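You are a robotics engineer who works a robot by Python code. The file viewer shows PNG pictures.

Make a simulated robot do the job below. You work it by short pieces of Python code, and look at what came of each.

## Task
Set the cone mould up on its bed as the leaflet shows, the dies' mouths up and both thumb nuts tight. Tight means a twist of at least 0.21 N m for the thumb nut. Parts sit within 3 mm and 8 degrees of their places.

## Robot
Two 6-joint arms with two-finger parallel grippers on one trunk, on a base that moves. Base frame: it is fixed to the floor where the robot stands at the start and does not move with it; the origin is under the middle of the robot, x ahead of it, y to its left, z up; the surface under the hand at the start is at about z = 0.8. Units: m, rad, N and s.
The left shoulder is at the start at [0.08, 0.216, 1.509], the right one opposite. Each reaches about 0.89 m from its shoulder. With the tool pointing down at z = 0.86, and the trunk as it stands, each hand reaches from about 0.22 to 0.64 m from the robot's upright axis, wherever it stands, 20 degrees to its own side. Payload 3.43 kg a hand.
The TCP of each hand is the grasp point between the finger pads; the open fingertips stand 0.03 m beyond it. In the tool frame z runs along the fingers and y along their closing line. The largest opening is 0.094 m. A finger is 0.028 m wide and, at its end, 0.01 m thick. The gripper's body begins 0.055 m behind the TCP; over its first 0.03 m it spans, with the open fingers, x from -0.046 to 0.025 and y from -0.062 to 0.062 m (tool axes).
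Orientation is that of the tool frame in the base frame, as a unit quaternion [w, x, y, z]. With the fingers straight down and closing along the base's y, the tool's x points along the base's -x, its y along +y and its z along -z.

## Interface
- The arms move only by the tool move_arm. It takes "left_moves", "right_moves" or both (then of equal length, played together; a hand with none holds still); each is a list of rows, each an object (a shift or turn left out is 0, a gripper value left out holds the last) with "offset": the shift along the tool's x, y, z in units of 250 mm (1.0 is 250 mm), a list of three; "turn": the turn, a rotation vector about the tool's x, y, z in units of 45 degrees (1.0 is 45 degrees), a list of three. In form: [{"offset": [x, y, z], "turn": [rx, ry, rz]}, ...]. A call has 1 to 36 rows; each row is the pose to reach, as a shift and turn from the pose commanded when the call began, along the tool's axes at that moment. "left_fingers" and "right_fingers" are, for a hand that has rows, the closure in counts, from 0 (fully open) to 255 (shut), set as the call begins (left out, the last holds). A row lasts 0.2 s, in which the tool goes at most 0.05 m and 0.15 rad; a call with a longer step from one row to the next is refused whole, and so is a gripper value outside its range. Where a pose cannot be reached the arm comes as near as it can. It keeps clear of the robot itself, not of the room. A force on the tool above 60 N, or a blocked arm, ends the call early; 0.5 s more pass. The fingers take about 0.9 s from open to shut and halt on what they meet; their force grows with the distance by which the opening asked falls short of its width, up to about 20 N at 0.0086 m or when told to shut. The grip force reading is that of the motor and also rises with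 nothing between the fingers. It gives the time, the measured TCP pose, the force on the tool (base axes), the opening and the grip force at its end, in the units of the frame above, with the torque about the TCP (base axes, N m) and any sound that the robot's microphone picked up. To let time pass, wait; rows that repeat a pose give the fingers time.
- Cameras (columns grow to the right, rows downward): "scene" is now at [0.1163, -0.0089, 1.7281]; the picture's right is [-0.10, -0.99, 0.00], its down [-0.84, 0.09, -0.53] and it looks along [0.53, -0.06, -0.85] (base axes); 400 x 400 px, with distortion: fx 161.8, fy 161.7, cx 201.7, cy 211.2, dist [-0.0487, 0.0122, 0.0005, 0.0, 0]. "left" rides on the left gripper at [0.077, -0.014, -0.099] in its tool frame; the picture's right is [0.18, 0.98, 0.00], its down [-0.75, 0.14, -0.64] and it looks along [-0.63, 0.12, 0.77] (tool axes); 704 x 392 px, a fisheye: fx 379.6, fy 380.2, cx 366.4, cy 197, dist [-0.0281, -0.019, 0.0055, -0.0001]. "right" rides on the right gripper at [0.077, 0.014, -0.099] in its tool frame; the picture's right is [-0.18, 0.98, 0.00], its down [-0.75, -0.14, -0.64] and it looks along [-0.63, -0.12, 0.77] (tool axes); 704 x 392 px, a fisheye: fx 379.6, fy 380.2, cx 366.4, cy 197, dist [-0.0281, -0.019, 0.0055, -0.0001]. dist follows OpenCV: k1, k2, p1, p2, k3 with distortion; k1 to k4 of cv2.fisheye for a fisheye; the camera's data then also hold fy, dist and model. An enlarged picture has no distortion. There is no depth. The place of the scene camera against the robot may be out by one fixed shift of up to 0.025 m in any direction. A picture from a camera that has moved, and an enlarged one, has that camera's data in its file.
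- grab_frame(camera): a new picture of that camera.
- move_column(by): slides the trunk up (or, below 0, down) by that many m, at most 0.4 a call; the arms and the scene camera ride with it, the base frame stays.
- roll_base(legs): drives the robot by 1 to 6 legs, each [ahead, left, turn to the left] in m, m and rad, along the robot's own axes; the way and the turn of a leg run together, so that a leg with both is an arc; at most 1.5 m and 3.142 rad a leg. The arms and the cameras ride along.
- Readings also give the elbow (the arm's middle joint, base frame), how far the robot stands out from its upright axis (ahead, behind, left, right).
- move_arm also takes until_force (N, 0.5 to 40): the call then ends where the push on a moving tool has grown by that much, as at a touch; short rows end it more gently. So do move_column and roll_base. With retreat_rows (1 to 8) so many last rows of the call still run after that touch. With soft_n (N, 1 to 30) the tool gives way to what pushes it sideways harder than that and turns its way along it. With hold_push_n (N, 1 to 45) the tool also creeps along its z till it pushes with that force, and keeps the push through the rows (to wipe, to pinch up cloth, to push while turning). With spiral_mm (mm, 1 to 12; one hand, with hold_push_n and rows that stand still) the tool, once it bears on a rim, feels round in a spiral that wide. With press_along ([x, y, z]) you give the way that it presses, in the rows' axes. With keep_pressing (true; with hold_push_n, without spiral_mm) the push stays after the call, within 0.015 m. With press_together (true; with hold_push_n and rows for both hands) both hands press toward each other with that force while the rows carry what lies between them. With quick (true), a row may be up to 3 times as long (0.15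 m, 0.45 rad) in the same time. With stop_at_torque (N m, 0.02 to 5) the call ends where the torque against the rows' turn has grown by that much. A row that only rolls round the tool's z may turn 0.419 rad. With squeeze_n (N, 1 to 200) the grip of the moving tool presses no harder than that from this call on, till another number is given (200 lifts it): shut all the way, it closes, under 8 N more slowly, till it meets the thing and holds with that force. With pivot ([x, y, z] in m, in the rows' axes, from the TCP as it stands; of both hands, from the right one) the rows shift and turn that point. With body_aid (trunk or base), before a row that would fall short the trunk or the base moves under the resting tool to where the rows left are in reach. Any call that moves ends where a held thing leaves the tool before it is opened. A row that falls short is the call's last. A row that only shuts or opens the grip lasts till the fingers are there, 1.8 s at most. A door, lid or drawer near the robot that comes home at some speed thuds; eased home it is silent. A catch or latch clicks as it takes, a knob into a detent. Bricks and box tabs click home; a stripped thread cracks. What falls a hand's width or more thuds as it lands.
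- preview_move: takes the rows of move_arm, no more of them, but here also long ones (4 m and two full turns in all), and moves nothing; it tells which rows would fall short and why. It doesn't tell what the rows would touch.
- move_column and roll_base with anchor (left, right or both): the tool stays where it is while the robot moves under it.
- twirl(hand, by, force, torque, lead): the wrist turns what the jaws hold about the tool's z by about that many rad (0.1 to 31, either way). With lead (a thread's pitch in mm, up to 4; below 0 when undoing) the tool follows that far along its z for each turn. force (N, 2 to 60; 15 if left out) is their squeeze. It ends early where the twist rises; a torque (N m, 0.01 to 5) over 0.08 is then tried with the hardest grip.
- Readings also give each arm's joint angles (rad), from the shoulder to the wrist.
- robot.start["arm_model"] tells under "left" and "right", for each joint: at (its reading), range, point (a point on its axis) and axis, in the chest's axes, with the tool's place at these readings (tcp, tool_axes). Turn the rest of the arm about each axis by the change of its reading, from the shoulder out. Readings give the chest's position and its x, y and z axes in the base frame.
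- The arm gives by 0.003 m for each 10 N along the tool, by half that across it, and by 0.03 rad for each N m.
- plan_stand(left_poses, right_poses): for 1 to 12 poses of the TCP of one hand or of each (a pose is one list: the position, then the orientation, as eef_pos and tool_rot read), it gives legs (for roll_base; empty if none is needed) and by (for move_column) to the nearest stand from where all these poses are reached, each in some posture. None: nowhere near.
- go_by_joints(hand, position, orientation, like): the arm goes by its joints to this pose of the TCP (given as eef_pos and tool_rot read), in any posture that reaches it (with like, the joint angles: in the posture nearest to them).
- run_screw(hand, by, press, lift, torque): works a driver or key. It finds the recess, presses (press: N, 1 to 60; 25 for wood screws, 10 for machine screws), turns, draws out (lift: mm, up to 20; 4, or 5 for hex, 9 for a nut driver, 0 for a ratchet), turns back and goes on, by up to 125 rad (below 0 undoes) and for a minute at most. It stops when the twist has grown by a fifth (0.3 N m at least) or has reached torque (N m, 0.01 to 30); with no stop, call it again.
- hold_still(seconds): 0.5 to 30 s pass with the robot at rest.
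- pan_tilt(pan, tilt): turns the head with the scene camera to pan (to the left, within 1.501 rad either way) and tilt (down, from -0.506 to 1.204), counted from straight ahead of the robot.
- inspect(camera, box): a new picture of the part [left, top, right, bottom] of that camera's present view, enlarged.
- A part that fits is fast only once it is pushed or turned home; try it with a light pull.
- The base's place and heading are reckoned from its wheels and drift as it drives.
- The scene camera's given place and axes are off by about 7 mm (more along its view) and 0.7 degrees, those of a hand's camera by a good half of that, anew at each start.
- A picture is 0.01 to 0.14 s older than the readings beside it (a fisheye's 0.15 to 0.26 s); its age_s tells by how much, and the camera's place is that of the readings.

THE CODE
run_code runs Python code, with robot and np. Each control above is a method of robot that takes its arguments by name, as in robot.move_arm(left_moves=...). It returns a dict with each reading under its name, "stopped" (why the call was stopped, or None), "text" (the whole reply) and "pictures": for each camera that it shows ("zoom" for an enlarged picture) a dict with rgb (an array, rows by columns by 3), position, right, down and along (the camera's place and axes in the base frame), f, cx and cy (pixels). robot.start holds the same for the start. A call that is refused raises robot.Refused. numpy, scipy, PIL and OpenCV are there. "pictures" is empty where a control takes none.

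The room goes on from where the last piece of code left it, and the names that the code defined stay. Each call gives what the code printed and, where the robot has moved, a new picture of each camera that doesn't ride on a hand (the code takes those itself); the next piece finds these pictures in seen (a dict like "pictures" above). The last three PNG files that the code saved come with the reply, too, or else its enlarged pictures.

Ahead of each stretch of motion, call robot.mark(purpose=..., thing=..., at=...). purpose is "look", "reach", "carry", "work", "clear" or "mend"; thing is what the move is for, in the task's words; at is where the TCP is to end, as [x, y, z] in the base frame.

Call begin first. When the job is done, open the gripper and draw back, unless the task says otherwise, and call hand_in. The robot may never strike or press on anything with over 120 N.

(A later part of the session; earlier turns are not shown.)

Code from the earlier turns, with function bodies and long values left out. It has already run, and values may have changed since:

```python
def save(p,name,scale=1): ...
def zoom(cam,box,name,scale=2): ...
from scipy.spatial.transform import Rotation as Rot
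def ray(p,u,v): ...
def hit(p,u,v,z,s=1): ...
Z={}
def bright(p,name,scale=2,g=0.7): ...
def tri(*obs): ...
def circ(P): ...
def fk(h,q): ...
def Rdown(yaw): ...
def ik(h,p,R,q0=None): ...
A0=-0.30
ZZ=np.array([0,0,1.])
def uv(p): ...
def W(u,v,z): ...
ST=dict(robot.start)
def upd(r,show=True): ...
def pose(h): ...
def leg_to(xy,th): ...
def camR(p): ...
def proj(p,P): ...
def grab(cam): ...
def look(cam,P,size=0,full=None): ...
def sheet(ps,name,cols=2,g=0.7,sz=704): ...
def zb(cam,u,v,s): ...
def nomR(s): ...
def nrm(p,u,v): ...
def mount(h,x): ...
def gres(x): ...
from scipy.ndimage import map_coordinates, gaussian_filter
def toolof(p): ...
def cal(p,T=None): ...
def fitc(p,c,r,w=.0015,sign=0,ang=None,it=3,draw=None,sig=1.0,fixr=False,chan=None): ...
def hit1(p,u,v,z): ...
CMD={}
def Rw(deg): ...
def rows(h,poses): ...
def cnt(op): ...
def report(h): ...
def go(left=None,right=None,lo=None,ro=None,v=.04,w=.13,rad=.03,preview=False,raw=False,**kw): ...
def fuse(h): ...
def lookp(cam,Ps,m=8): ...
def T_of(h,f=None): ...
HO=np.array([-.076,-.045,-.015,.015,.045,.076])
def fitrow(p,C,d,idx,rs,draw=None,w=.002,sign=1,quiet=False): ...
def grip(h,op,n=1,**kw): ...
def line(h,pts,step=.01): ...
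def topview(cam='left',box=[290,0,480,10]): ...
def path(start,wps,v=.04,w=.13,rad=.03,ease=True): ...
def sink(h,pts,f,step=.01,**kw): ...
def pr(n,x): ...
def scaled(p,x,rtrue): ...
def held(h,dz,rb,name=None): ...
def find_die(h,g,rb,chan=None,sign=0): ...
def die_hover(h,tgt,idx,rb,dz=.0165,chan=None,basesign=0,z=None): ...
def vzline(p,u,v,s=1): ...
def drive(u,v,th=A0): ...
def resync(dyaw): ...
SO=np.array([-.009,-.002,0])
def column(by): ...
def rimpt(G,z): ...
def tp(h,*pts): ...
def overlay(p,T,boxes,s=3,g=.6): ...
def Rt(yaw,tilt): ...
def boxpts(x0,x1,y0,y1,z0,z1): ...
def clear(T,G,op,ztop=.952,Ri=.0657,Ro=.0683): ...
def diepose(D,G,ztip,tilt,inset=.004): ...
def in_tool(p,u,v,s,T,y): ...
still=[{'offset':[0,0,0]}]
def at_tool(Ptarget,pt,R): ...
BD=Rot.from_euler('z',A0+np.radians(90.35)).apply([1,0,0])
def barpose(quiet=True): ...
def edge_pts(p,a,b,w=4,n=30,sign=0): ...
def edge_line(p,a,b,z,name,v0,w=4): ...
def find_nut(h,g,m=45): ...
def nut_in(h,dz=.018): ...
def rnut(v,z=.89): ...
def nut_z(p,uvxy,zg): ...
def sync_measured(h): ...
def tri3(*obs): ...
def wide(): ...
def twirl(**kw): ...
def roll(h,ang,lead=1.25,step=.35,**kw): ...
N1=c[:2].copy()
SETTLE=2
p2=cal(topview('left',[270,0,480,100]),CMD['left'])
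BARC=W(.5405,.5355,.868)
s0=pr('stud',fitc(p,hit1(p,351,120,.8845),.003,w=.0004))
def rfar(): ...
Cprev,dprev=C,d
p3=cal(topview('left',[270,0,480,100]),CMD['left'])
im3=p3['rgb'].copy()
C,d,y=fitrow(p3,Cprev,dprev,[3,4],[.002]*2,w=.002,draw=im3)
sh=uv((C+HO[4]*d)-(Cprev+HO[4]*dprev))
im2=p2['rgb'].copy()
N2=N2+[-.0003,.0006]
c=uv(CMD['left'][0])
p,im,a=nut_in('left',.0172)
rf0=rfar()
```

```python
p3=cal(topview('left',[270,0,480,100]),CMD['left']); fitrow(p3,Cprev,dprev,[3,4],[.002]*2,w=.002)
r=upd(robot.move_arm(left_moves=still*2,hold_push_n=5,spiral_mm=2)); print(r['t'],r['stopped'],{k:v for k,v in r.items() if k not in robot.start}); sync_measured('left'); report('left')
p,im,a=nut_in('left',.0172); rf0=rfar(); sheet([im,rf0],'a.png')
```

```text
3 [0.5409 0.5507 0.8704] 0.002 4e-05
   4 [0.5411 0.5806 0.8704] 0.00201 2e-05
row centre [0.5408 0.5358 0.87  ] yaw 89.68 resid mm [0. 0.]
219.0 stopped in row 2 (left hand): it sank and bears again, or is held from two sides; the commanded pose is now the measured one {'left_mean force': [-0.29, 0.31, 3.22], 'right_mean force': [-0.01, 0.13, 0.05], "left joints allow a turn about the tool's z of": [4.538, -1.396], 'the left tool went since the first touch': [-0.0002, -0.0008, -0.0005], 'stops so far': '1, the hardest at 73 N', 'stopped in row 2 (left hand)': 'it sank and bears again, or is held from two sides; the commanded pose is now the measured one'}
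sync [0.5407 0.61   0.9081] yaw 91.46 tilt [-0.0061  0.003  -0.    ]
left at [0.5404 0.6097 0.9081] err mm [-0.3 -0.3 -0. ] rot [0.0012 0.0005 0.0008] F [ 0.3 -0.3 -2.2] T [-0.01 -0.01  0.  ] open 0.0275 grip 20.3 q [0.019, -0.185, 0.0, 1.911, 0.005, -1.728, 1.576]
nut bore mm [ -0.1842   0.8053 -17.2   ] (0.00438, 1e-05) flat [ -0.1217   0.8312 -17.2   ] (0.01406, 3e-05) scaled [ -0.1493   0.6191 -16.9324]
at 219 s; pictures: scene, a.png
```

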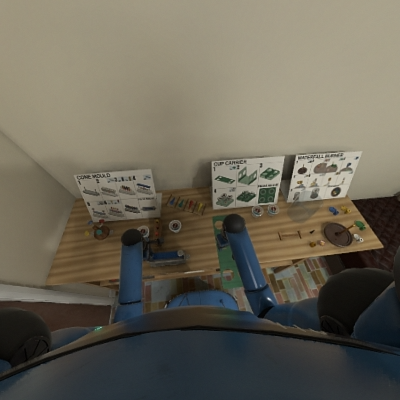

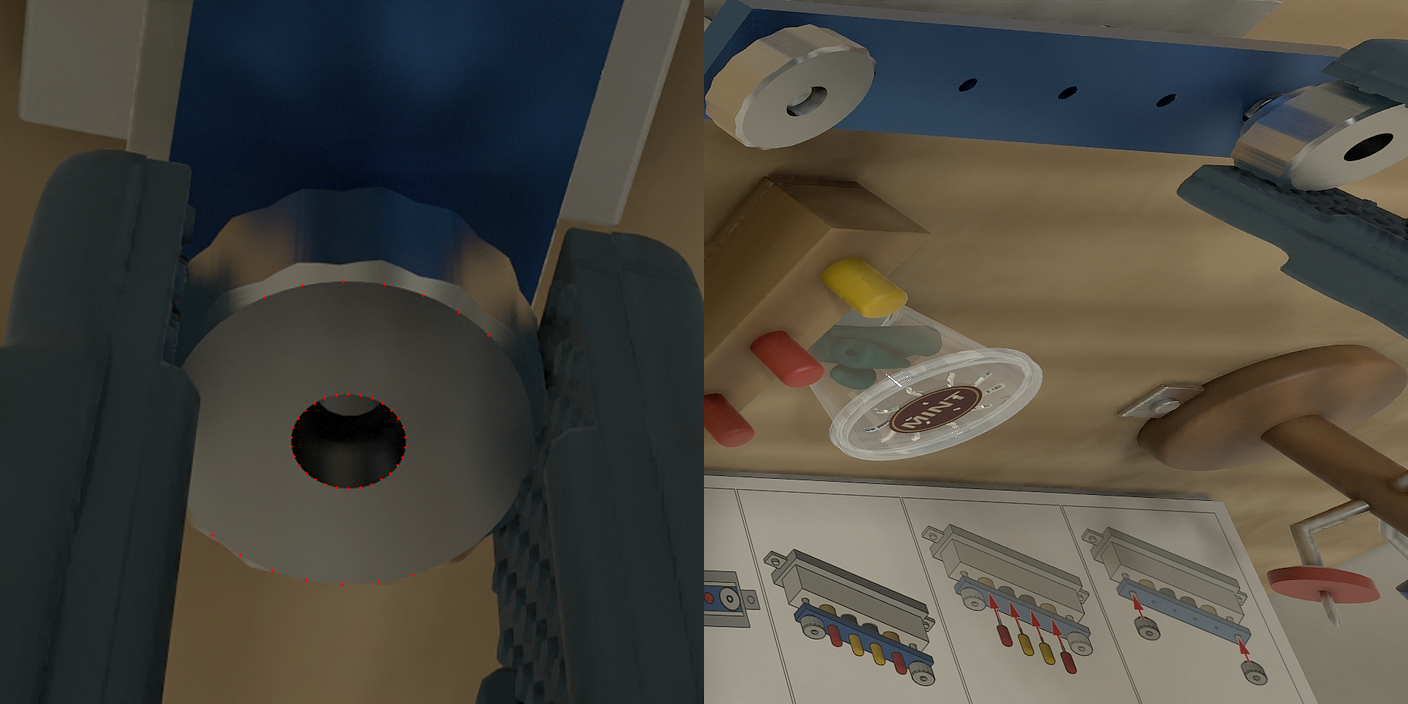

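```python
robot.mark(purpose='work',thing='second thumb nut',at=(CMD['left'][0]-ZZ*.005).tolist())
r=twirl(by=30,lead=1.25,torque=.3); print(r['text'][-400:])
p,im,a=nut_in('left',.018); rf1=rfar(); w4=wide(); sheet([im,rf1,w4,zoom('scene',[135,225,202,292],'x.jpg')],'a.png')
```

```text
t 284.1 the twist at the wrist rose to the torque asked for {'left_mean force': [0.02, 0.22, 0.7], 'right_mean force': [-0.36, 0.04, -0.01], 'stops so far': '1, the hardest at 73 N', 'fingers rolled': 26.128, 'strokes': 11}
sync [0.5408 0.6118 0.9018] yaw -92.5 tilt [0.002  0.0054 0.    ]
left at [0.5412 0.6122 0.9011] err mm [ 0.4  0.4 -0.7] rot [0.0001 0.0006 0.001 ] F [-1.3  0.3 -0.2] T [-0.01  0.01 -0.01] open 0.0421 grip 0.0 q [0.014, -0.183, 0.0, 1.888, -0.002, -1.71, -1.63]
own, up): [-0.795, 0.045]
robot x, y, heading: [0.2813, 0.3198, -0.3]
stands out: [0.418, 0.381, 0.377, 0.358]
chest position: [0.2798, 0.3213, 1.4636]
chest axes: [[0.9559, -0.2937, -0.0002], [0.2937, 0.9559, 0.0], [0.0002, 0.0, 1.0]]
head pan, tilt: [-0.105, 1.014]
stops so far: 1, the hardest at 73 N
fingers rolled: 26.128
strokes: 11
stopped: the twist at the wrist rose to the torque asked for
nut bore mm [  0.0387  -1.951  -18.    ] (0.00446, 1e-05) flat [  0.0396  -1.9728 -18.    ] (0.01429, 2e-05) scaled [ -0.1363  -0.2572 -15.623 ]
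at 284 s; pictures: scene, a.png
```

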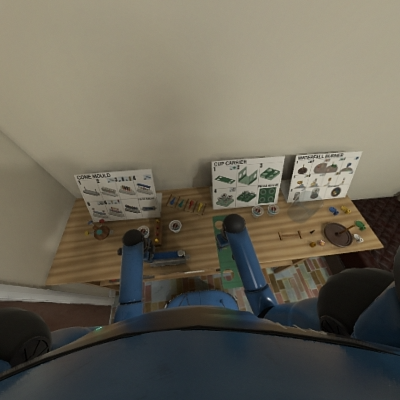

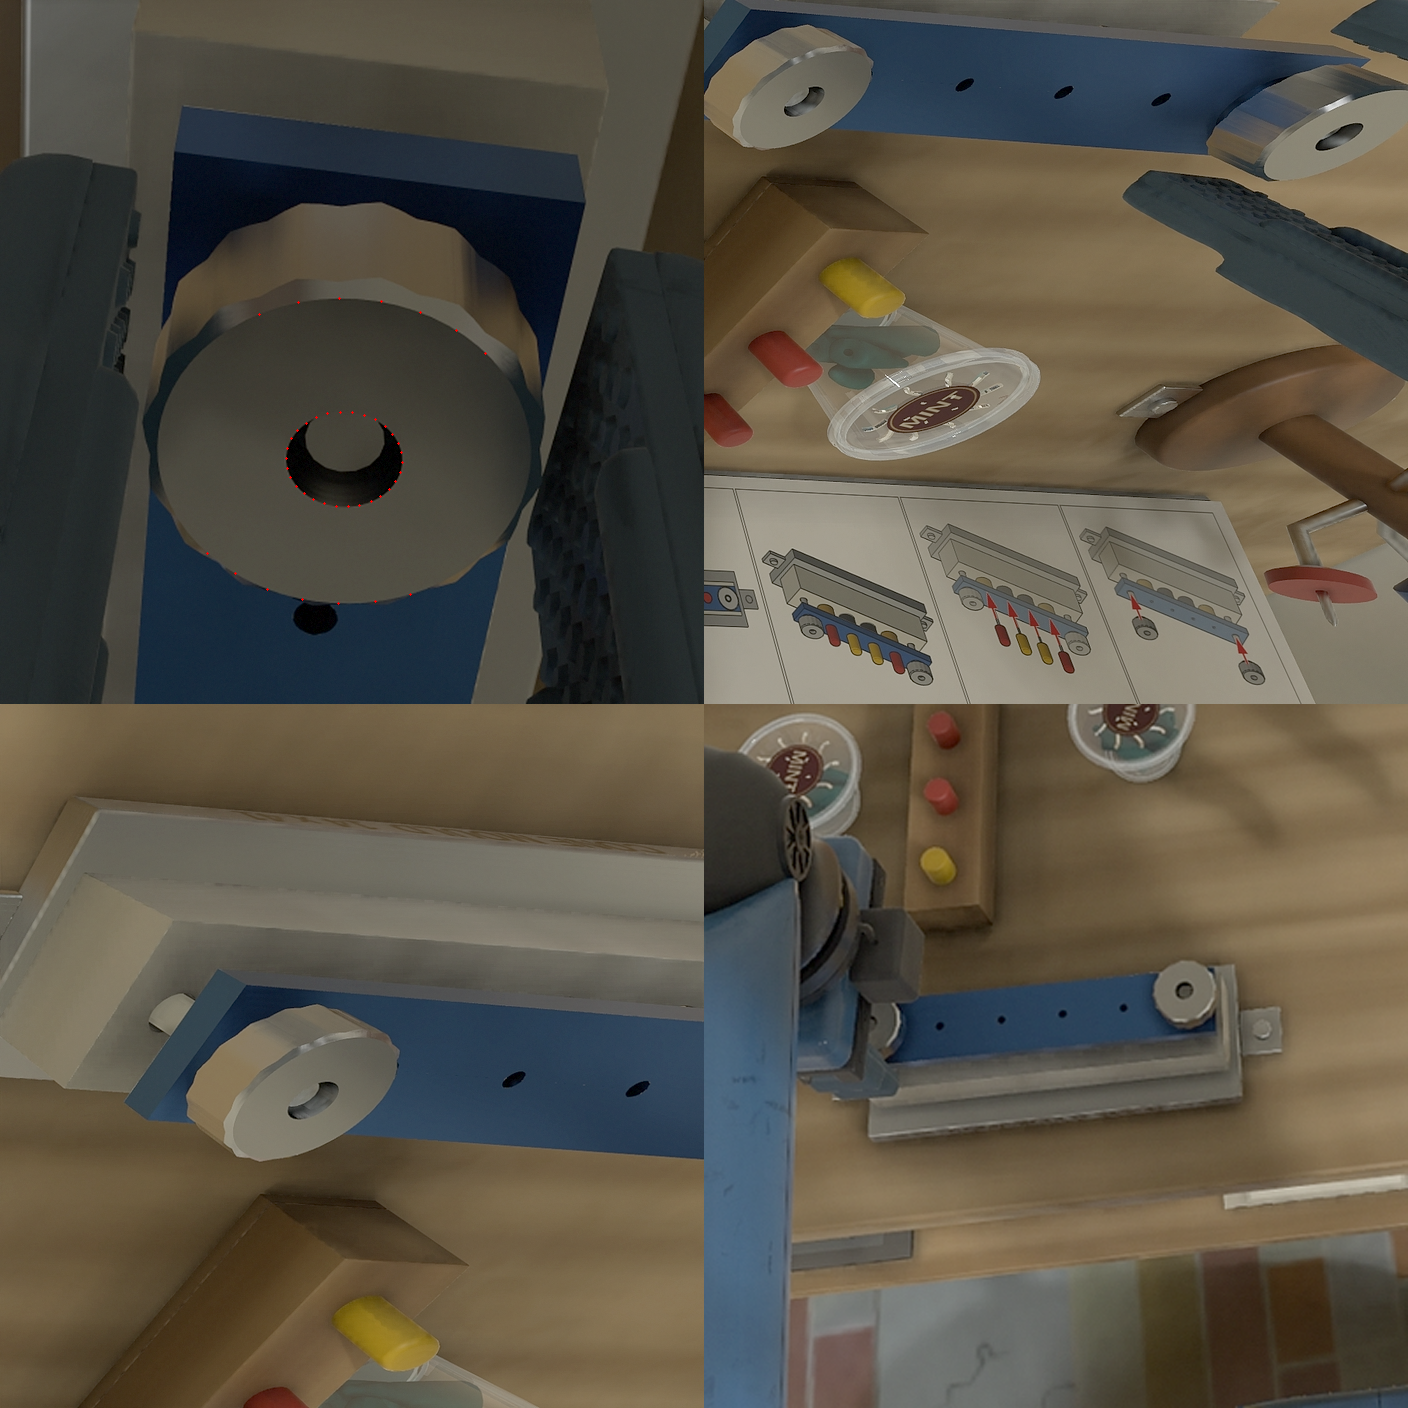

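```python
c=uv(CMD['left'][0]); N2=c[:2].copy()
robot.mark(purpose='reach',thing='first thumb nut',at=W(*N1,.904).tolist())
r=go(left=[(W(c[0],c[1],.935),Rw(-88)),(W(N1[0],N1[1],.935),Rw(-25)),(W(N1[0],N1[1],.904),Rw(-20))],rad=.012,lo=.048)
p,im,a=nut_in('left',.0185); off=uv(scaled(p,a,.00437)-CMD['left'][0])
sheet([im,rnut(.459)],'a.png')
if np.linalg.norm(off[:2])<.0012:
    robot.mark(purpose='work',thing='first thumb nut',at=W(*N1,.904).tolist())
    r=twirl(by=4,lead=1.25,torque=.3)
    rv8=rnut(.459); im1,z4=nut_z(rv8,(.541,.458),.887); sheet([im,im1,wide(),rfar()],'a.png')
```

```text
rows 14 t 287.0 stopped None chest z 1.4636 {'left_mean force': [-0.13, -0.29, -0.15], 'right_mean force': [0.12, -0.1, -0.35], "left joints allow a turn about the tool's z of": [3.142, -2.793], 'stops so far': '1, the hardest at 73 N'}
left at [0.5411 0.458  0.9023] err mm [ 0.2 -0.9 -1.7] rot [ 0.0041  0.0039 -0.0001] F [ 0.7 -0.3  0.5] T [-0.01 -0.01 -0.01] open 0.0485 grip 0.0 q [-0.476, -0.086, 0.0, 1.801, -0.002, -1.719, 0.126]
nut bore mm [  0.5807   0.1476 -18.5   ] (0.00439, 1e-05) flat [  0.5858   0.1281 -18.5   ] (0.01409, 1e-05) scaled [  0.2085   0.2197 -17.962 ]
t 304.8 the twist at the wrist rose to the torque asked for {'left_mean force': [0.09, 0.34, 0.33], 'right_mean force': [-0.08, 0.14, 0.02], 'stops so far': '1, the hardest at 73 N', 'fingers rolled': 3.508, 'strokes': 4}
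sync [0.541  0.4584 0.9029] yaw 13.63 tilt [-0.0004 -0.0028 -0.    ]
left at [0.5404 0.459  0.9021] err mm [-0.6  0.6 -0.8] rot [0.0009 0.0009 0.0001] F [ 0.1  0.  -0.7] T [0.01 0.04 0.  ] open 0.0424 grip 0.2 q [-0.475, -0.091, 0.0, 1.805, 0.0, -1.71, 0.71]
nut top [0.541 0.458 0.885] (0.00438, 0.00011)
at 305 s; pictures: scene, a.png
```

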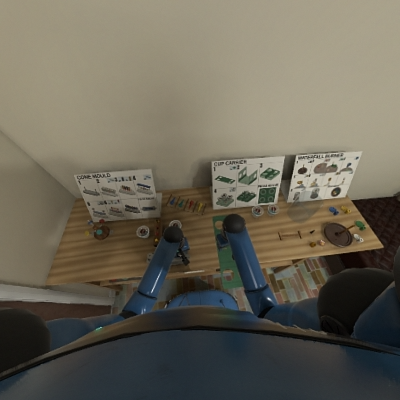

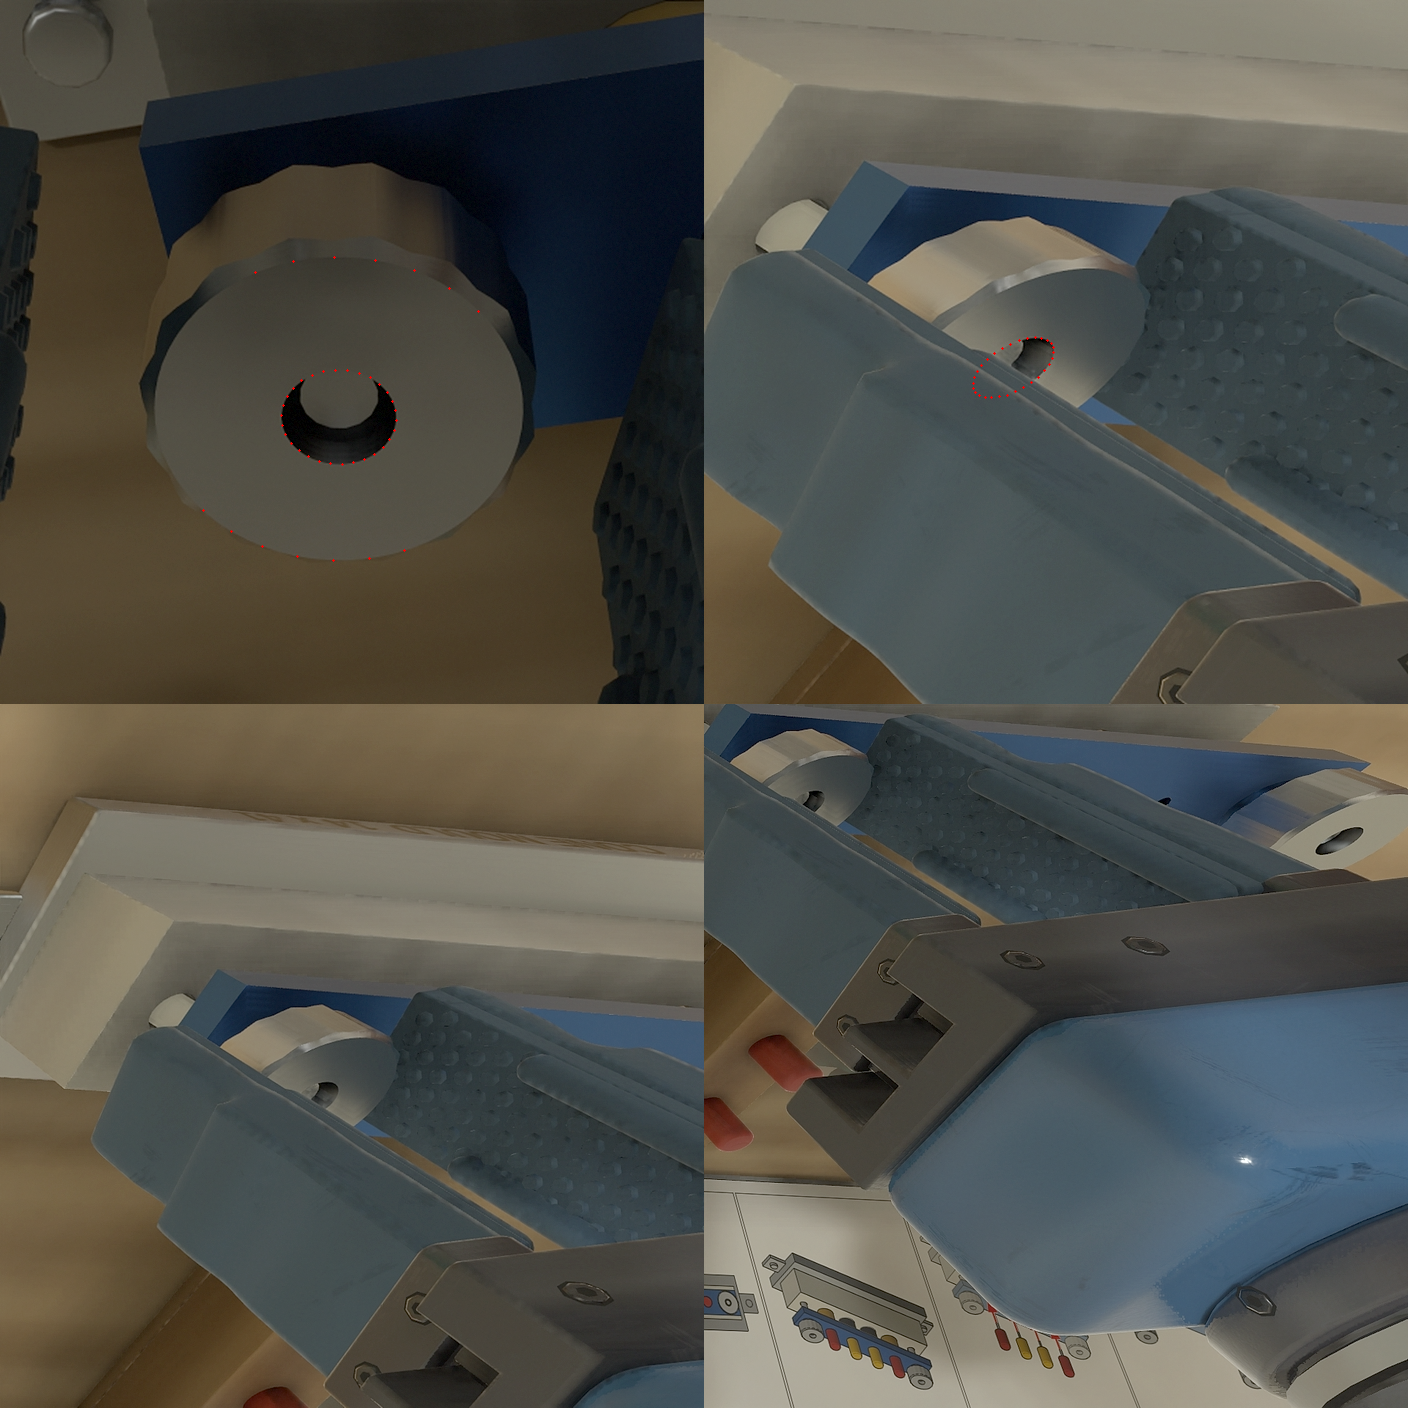

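```python
def stud_depth(p,a):
    yaw=np.degrees(np.arctan2(*uv(a[0]-p['position'])[1::-1])); im=p['rgb'].copy()
    fl=fitc(p,a[0],.01406,w=.0004,sign=0,ang=yaw+np.r_[np.arange(-60,60,3),np.arange(120,240,3)]); top=scaled(p,fl,.01406)
    s=fitc(p,top-ZZ*.0028,.003,w=.0008,sign=-1,ang=yaw+np.arange(-70,70,3),fixr=True,draw=im); o=p['position']; k=np.linalg.norm((top-o)[:2])/np.linalg.norm((s[0]-o)[:2])
    # knurl phase
    th=np.radians(yaw+np.arange(130,230,.5))+A0; D=np.c_[np.cos(th),np.sin(th),0*th]; ss=np.linspace(.0145,.0162,35); img=gaussian_filter(p['rgb'].astype(float),(1,1,0))
    q=proj(p,(top-ZZ*.0158+ss[None,:,None]*D[:,None]).reshape(-1,3)); I=map_coordinates(img[...,0],[q[:,1],q[:,0]],order=1).reshape(len(th),-1); rr=ss[(-np.gradient(I,axis=1)).argmax(1)]; rr-=rr.mean()
    print('stud depth mm %.3f'%((top[2]-(o+(s[0]-o)*k)[2])*1e3),s[1:],[(n,round(float(abs((rr*np.exp(1j*n*th)).mean())*1e3),2),round(float(np.degrees(np.angle((rr*np.exp(1j*n*th)).mean()))/n),1)) for n in(16,18)]); return im
i1=stud_depth(p,a); pp,im,aa=nut_in('left',.0175); i2=stud_depth(pp,aa)
pn=cal(lookp('left',[W(.635,.595,.85),W(.755,.595,.85)],25),CMD['left']); Z['s12']=zoom('scene',[125,200,192,267],'x.jpg')
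sheet([i1,i2,pn,Z['s12']],'a.png')
print([uv(hit(Z['s10'],u,v,.853,3))+SO for u,v in[(509,631),(511,580),(513,534),(513,487)]])
```

```text
stud depth mm 2.908 (0.003, 1e-05) [(16, 0.05, -5.4), (18, 0.05, 9.6)]
nut bore mm [  1.2892   0.3488 -17.5   ] (0.00438, 1e-05) flat [  1.2944   0.3761 -17.5   ] (0.0141, 2e-05) scaled [  1.1112   0.2758 -17.2331]
stud depth mm 2.943 (0.003, 1e-05) [(16, 0.02, 9.1), (18, 0.07, 8.0)]
[array([0.6342, 0.5927, 0.853 ]), array([0.6757, 0.593 , 0.853 ]), array([0.715 , 0.5932, 0.853 ]), array([0.7571, 0.5951, 0.853 ])]
at 305 s; pictures: a.png
```

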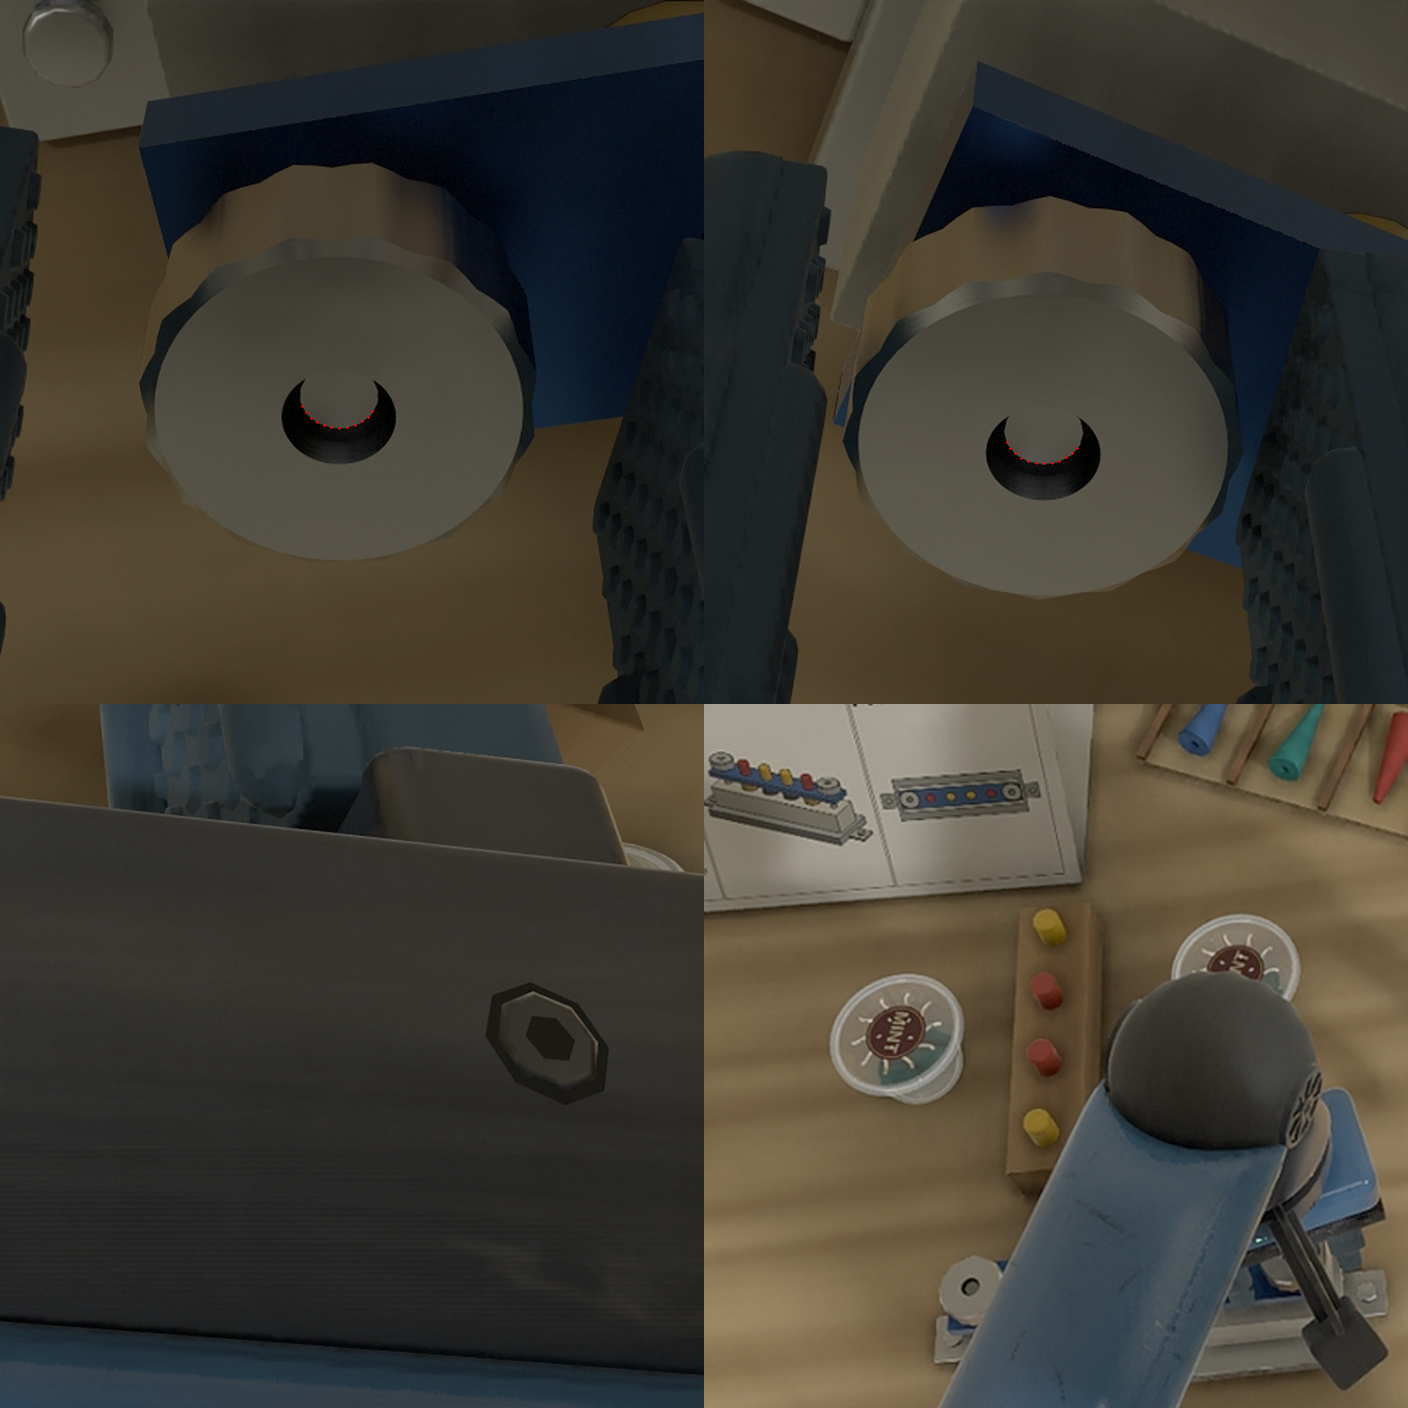

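```python
c=uv(CMD['left'][0]); R9=Rw(90)
robot.mark(purpose='reach',thing='red pin',at=W(.675,.589,.868).tolist())
r=go(left=[(W(c[0],c[1],.94),Rw(15)),(W(.665,.58,.925),Rw(85)),(W(.6755,.589,.897),R9)],rad=.015)
pn=cal(lookp('left',[W(.635,.593,.85),W(.755,.593,.85),W(.675,.593,.83)],25),CMD['left']); p=cal(lookp('left',[W(.675,.593,.845)],35),CMD['left'])
pb=cal(lookp('left',[BARC+HO[1]*BD,BARC+HO[5]*BD+ZZ*.015],15),CMD['left'])
sheet([pn,p,pb],'a.png')
```

```text
rows 15 t 307.9 stopped None chest z 1.4636 {'left_mean force': [0.33, -0.27, -0.12], 'right_mean force': [0.32, 0.17, -0.12], "left joints allow a turn about the tool's z of": [4.538, -1.396], 'stops so far': '1, the hardest at 73 N'}
left at [0.6736 0.59   0.898 ] err mm [-1.9  1.   1. ] rot [-0.0012 -0.0016  0.0046] F [ 0.7  1.6 -0.3] T [ 0.04  0.01 -0.02] open 0.0424 grip 0.1 q [-0.042, 0.183, 0.0, 1.47, 0.0, -1.649, 1.614]
at 308 s; pictures: scene, a.png
```

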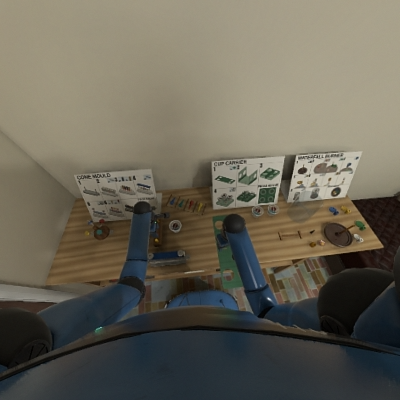

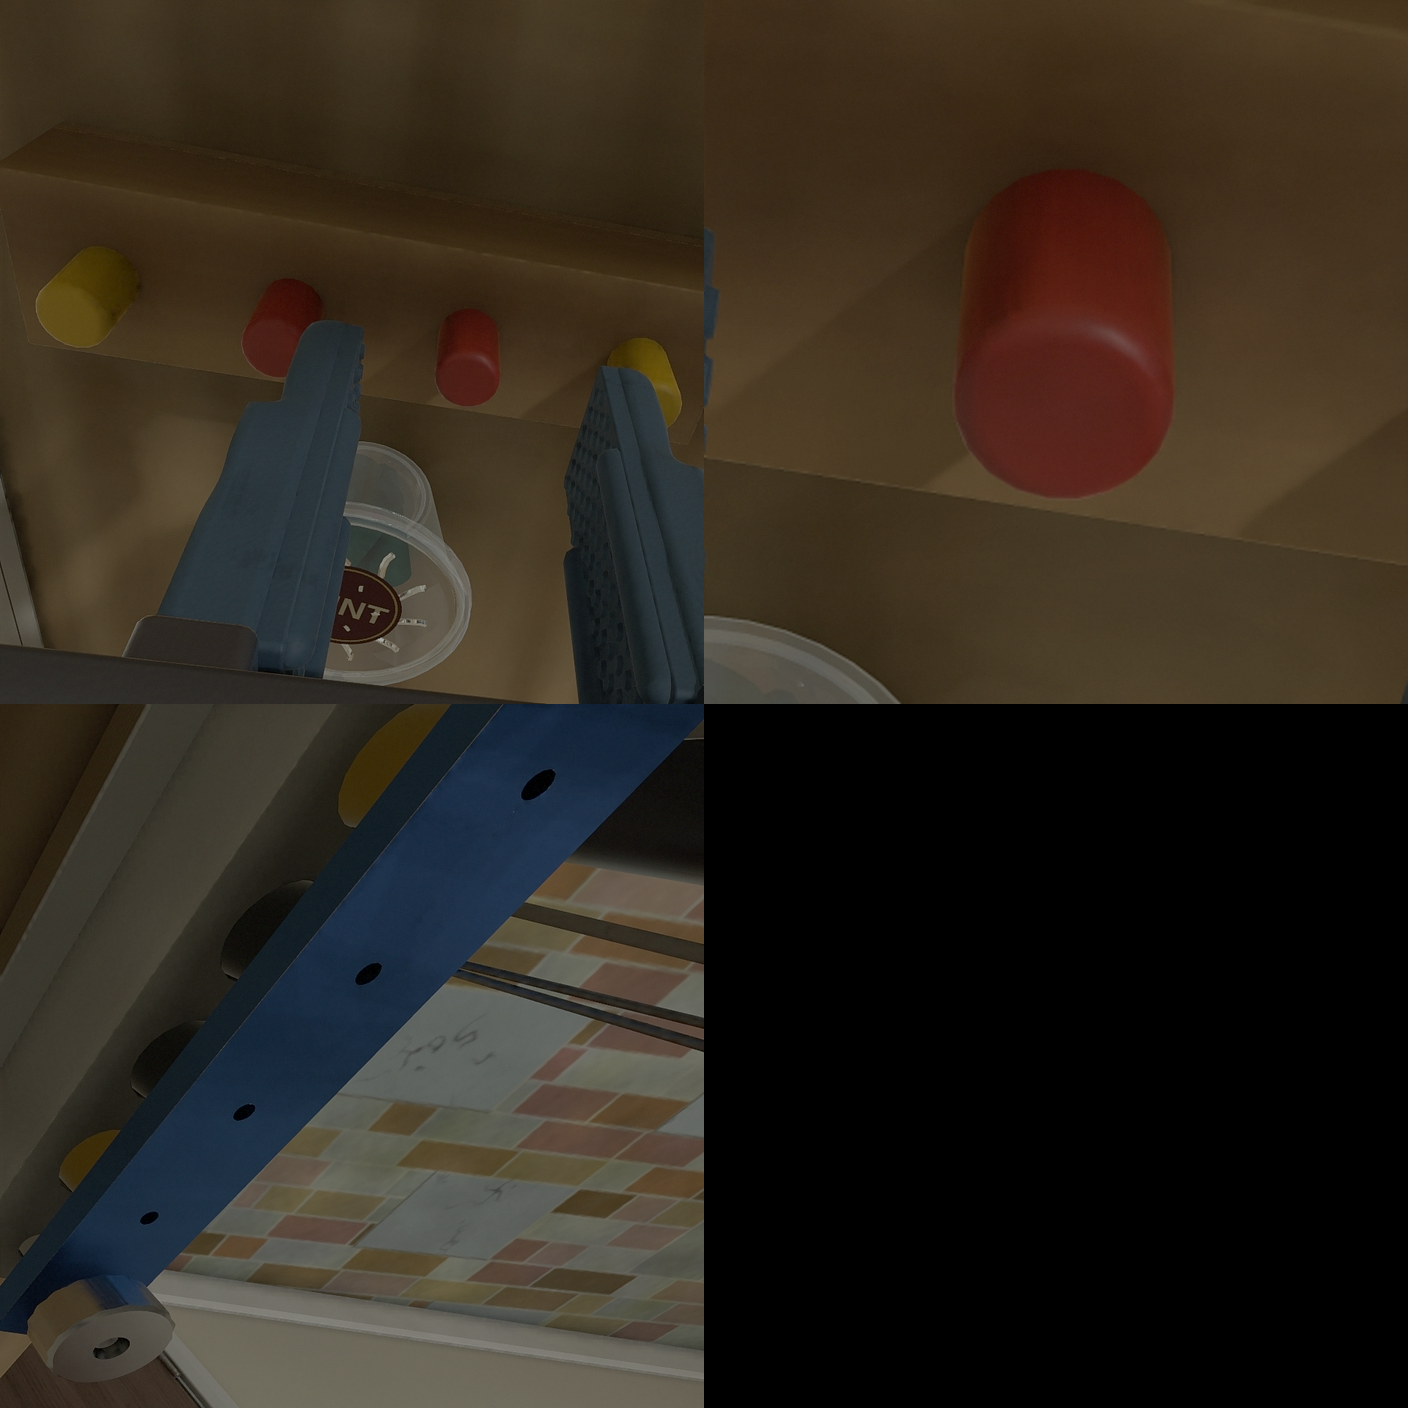

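```python
CH={'r':[1,-1.5,0],'y':[1,.6,-3]}
def find_pin(p,g,col,im=None,w=.002):
    yaw=np.degrees(np.arctan2(*uv(g-p['position'])[1::-1]))
    t=pr('top',fitc(p,g,.006,w=w,sign=-1,chan=CH[col],ang=yaw+np.arange(-92,93,3),draw=im,it=5))
    return t,yaw
im=p['rgb'].copy(); im0=pn['rgb'].copy()
t,yaw=find_pin(p,hit1(p,360,398,.852),'r',im,.001); print('scaled',uv(scaled(p,t,.006)))
for z in(.832,.834,.836): pr('base',fitc(p,hit1(p,364,266,z),.006,w=.001,sign=-1,chan=CH['r'],ang=yaw+np.arange(95,265,3),draw=im))
t4,_=find_pin(pn,hit1(pn,70,315,.852),'y',im0,.001); t2,_=find_pin(pn,t[0],'r',im0,.001); k=.08/np.linalg.norm(t4[0]-t2[0]); print([uv(pn['position']+(x[0]-pn['position'])*k) for x in(t2,t4)],t2[1]*k)
print('tri with right cam',tri3((p,t[0]),(rf1,hit1(rf1,801-704,376,.852))))
hs=[hit1(pb,u,v-704,.869) for u,v in[(538,785),(149,1218)]]; fitrow(pb,(hs[0]+hs[1])/2,(hs[1]-hs[0])/.09,[1,2,3,4],[.002]*4,w=.0008)
sheet([im0,im],'a.png')
```

```text
top [0.676  0.5919 0.852 ] (0.00687, 3e-05)
scaled [0.6775 0.5812 0.8703]
base [0.6759 0.5925 0.832 ] (0.00706, 2e-05)
base [0.676  0.5915 0.834 ] (0.00698, 2e-05)
base [0.6762 0.5904 0.836 ] (0.00689, 2e-05)
top [0.7565 0.5918 0.852 ] (0.00664, 4e-05)
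top [0.676  0.5918 0.852 ] (0.00677, 4e-05)
[array([0.6761, 0.5913, 0.8529]), array([0.7561, 0.5913, 0.8529])] 0.006729633751703165
tri with right cam [0.6761 0.5927 0.8498]
   1 [0.5419 0.4906 0.869 ] 0.00201 4e-05
   2 [0.5422 0.5205 0.869 ] 0.00201 4e-05
   3 [0.5426 0.5504 0.869 ] 0.00197 6e-05
   4 [0.5429 0.5802 0.869 ] 0.00197 6e-05
row centre [0.5418 0.5355 0.8684] yaw 89.37 resid mm [0.02 0.02 0.03 0.02]
at 308 s; pictures: a.png
```

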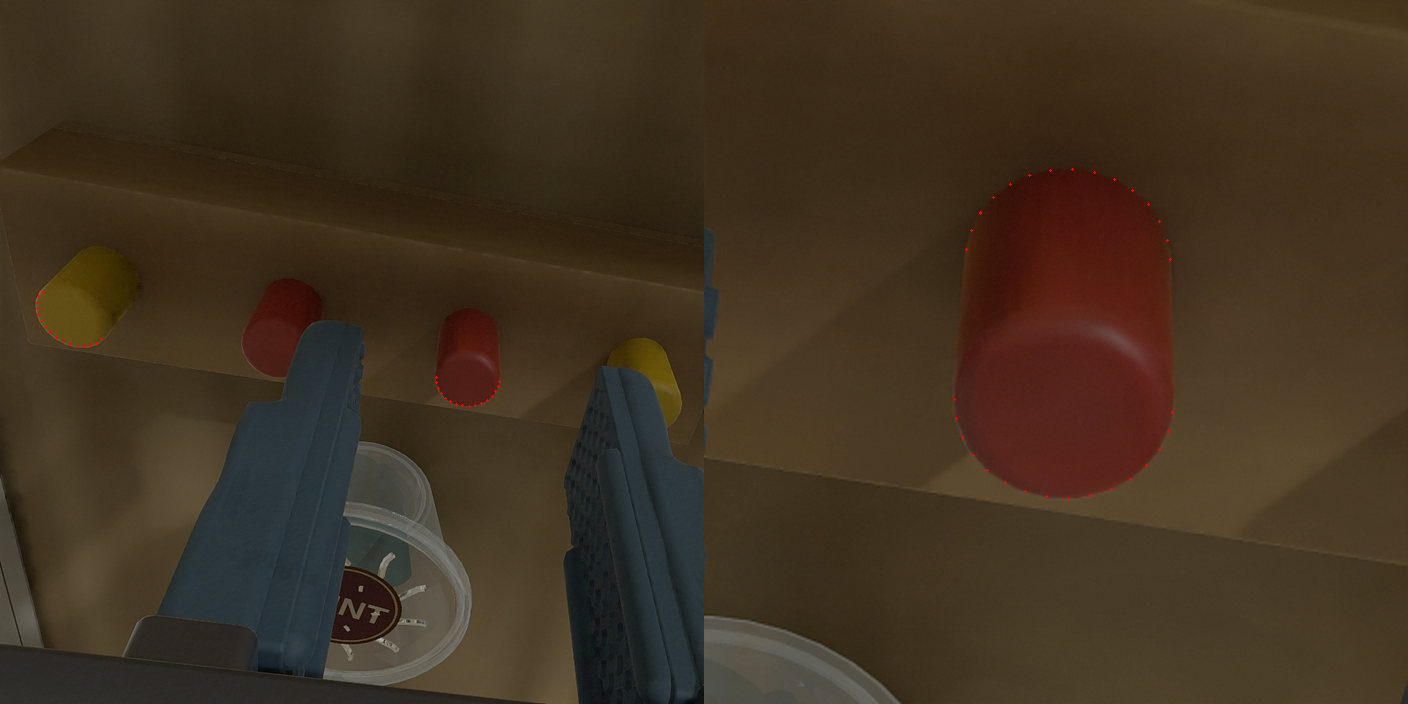

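```python
BARC=W(.5408,.5356,.8692); BARD=Rot.from_euler('z',A0+np.radians(89.7)).apply([1,0,0])
def pin_in(col):
    P=CMD['left'][0]; p=cal(lookp('left',[P-ZZ*.012,P-ZZ*.07],35),CMD['left']); im=p['rgb'].copy()
    return p,im
def take_pin(c,col,off,k):
    global SETTLE
    SETTLE=0
    go(left=[(W(c[0],c[1]-off,.885),R9),(W(c[0],c[1]-off,.8675),R9)],v=.012,rad=.004,lo=.026)
    grip('left',0); assert .0105<ST['left_opening']<.015
    SETTLE=2; t=uv(BARC+HO[k]*BARD)
    robot.mark(purpose='carry',thing={'r':'red pin','y':'yellow pin'}[col],at=W(t[0],t[1]-off,.903).tolist())
    r=go(left=[(W(c[0],c[1]-off,.925),R9),(W(max(c[0]-.04,.6),c[1]-off+(t[1]-c[1])*.3,.962),R9),(W(t[0]+.004,t[1]-off,.962),R9),(W(t[0],t[1]-off,HOV),R9)],v=.03,rad=.012)
HOV=.942
r=grip('left',.026)
take_pin((.676,.5917),'r',.003,4)
p,im=pin_in('r'); p2=cal(topview('left',[270,0,480,100]),CMD['left']); im2=p2['rgb'].copy()
C,d,y=fitrow(p2,BARC,BARD,[2,3,4],[.002]*3,w=.002,draw=im2)
def rhole(k): return cal(lookp('right',[BARC+HO[k]*BARD-BARD*.02,BARC+HO[k]*BARD+ZZ*.04],30),CMD['right'])
rh=rhole(4); sheet([im,im2,rh,rfar()],'a.png')
```

```text
grip t 308.9 None {'left_mean force': [-0.5, 0.0, 0.25], 'right_mean force': [0.23, -0.14, 0.09], 'stops so far': '1, the hardest at 73 N'}
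left at [0.6738 0.59   0.8977] err mm [-1.7  1.   0.7] rot [-0.0012 -0.0016  0.0046] F [-0.2  0.   0.1] T [0.04 0.   0.  ] open 0.0265 grip 0.1 q [-0.042, 0.183, 0.0, 1.468, 0.0, -1.649, 1.614]
rows 5 t 310.1 stopped None chest z 1.4636 {"left joints allow a turn about the tool's z of": [4.538, -1.396], 'stops so far': '1, the hardest at 73 N'}
left at [0.6765 0.589  0.8674] err mm [ 0.5  0.3 -0.1] rot [-0.0012 -0.0016  0.0046] F [-1.   0.3  0.4] T [ 0.02 -0.    0.01] open 0.0265 grip 0.1 q [-0.042, 0.194, 0.0, 1.361, 0.0, -1.553, 1.614]
grip t 310.9 None {'left_mean force': [0.08, -0.04, 0.01], 'right_mean force': [0.0, -0.06, 0.06], 'stops so far': '1, the hardest at 73 N'}
left at [0.677  0.5891 0.8673] err mm [ 1.   0.4 -0.2] rot [-0.0012 -0.0016  0.0046] F [ 0.5  0.1 -0.4] T [ 0.02  0.02 -0.01] open 0.0127 grip 20.6 q [-0.042, 0.194, 0.0, 1.36, 0.0, -1.552, 1.614]
rows 12 t 313.4 stopped None chest z 1.4636 {'left_mean force': [0.08, -0.31, -0.47], 'right_mean force': [0.13, 0.2, 0.37], "left joints allow a turn about the tool's z of": [4.538, -1.222], 'stops so far': '1, the hardest at 73 N'}
left at [0.5405 0.5786 0.9417] err mm [-0.6  1.  -0.3] rot [-0.0012 -0.0016  0.0046] F [-1.2 -0.5 -0.2] T [-0.    0.04 -0.02] open 0.0126 grip 20.0 q [-0.098, -0.178, 0.0, 2.011, -0.002, -1.831, 1.67]
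   2 [0.5416 0.5195 0.8692] 0.00203 2e-05
   3 [0.5418 0.5495 0.8692] 0.002 3e-05
   4 [0.542  0.5795 0.8692] 0.002 3e-05
row centre [0.5417 0.5345 0.8691] yaw 89.61 resid mm [0. 0. 0.]
at 313 s; pictures: scene, a.png
```

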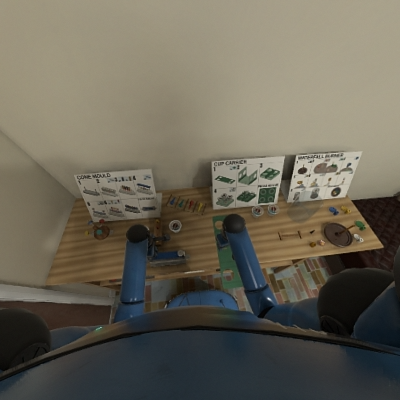

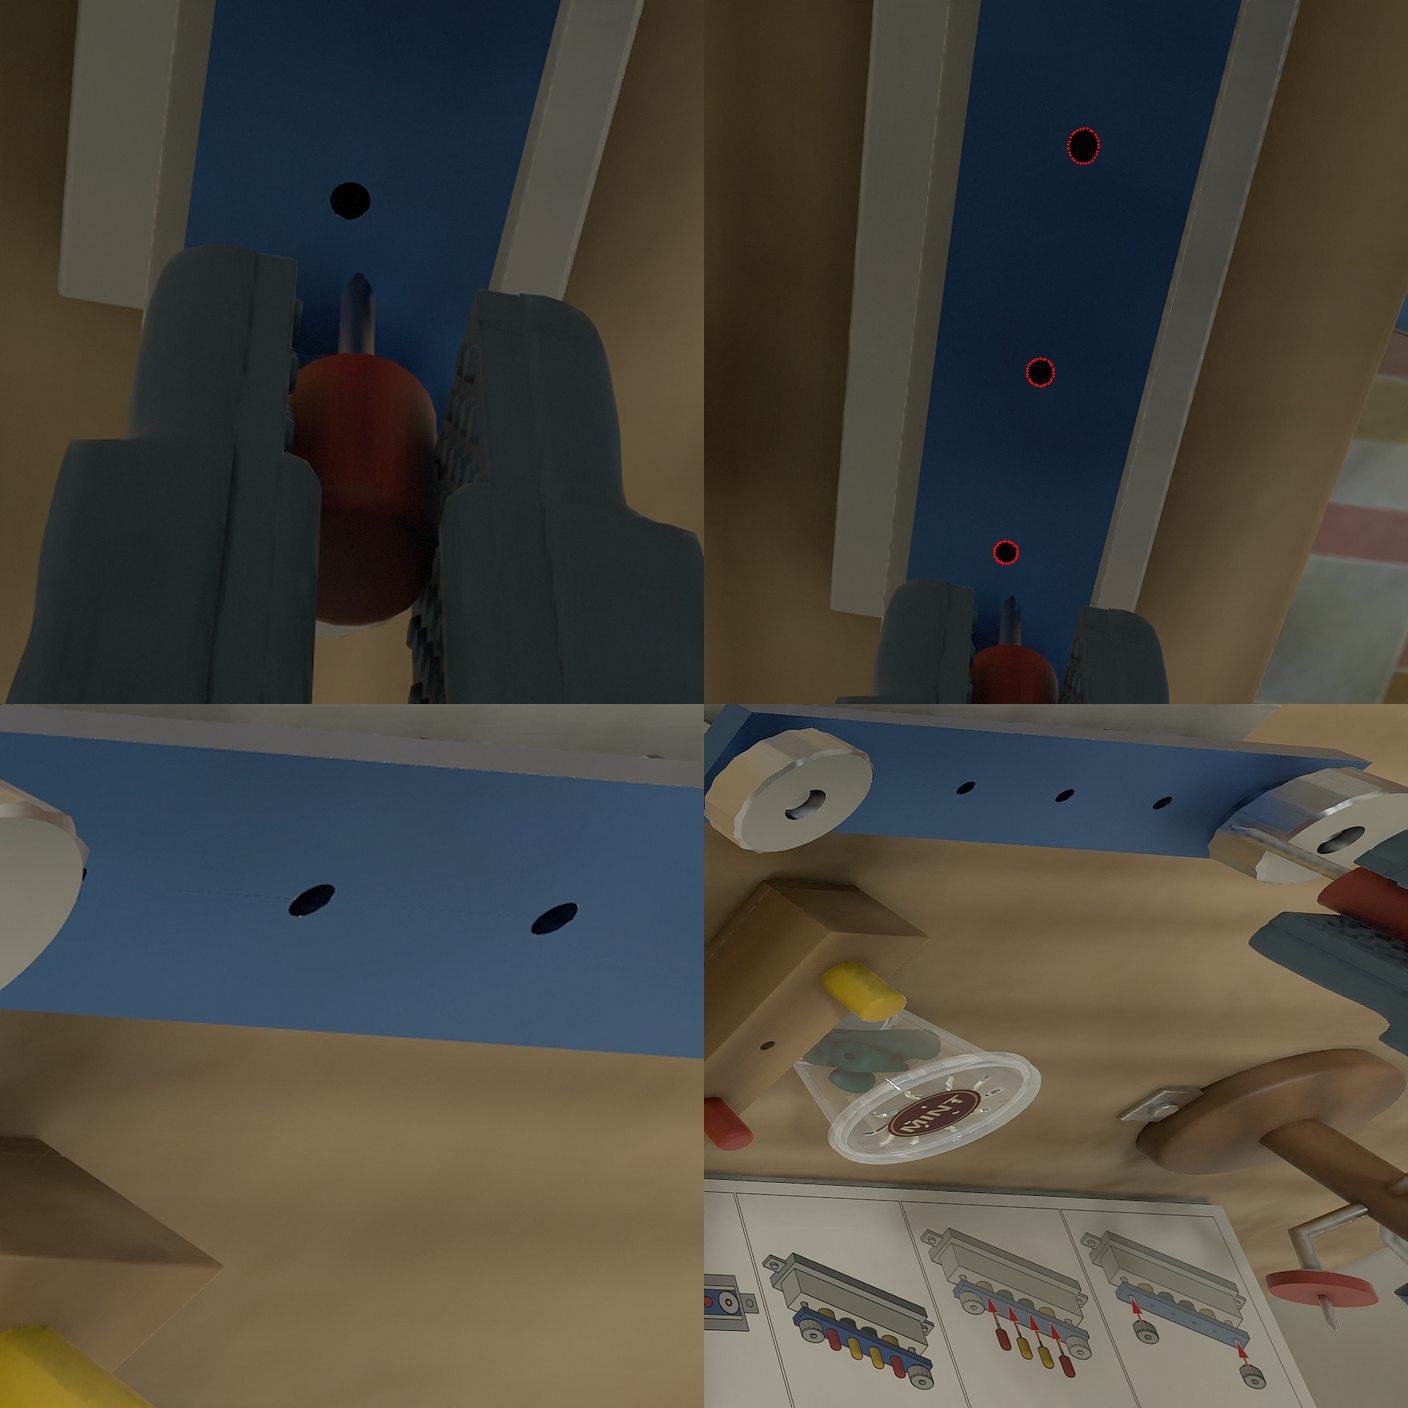

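```python
print(uv(CMD['left'][0]), CMD['left'][0])
```

```text
[0.541  0.5776 0.942 ] [0.6876 0.3919 0.942 ]
at 313 s; pictures: none, as the robot has not moved
```

```python
p,im=pin_in('r'); q=rhole(4); f=grab('left'); tv=topview('left',[270,0,480,100])
sheet([p,q,f,tv],'a.png')
print(p['rgb'].shape,q['rgb'].shape, uv(p['position']), uv(q['position']))
print(CH)
report('left')
```

```text
(704, 704, 3) (704, 704, 3) [0.5538 0.4959 1.0416] [0.4555 0.2389 1.0656]
{'r': [1, -1.5, 0], 'y': [1, 0.6, -3]}
left at [0.5405 0.5786 0.9417] err mm [-0.6  1.  -0.3] rot [-0.0012 -0.0016  0.0046] F [-1.2 -0.5 -0.2] T [-0.    0.04 -0.02] open 0.0126 grip 20.0 q [-0.098, -0.178, 0.0, 2.011, -0.002, -1.831, 1.67]
at 313 s; pictures: a.png
```

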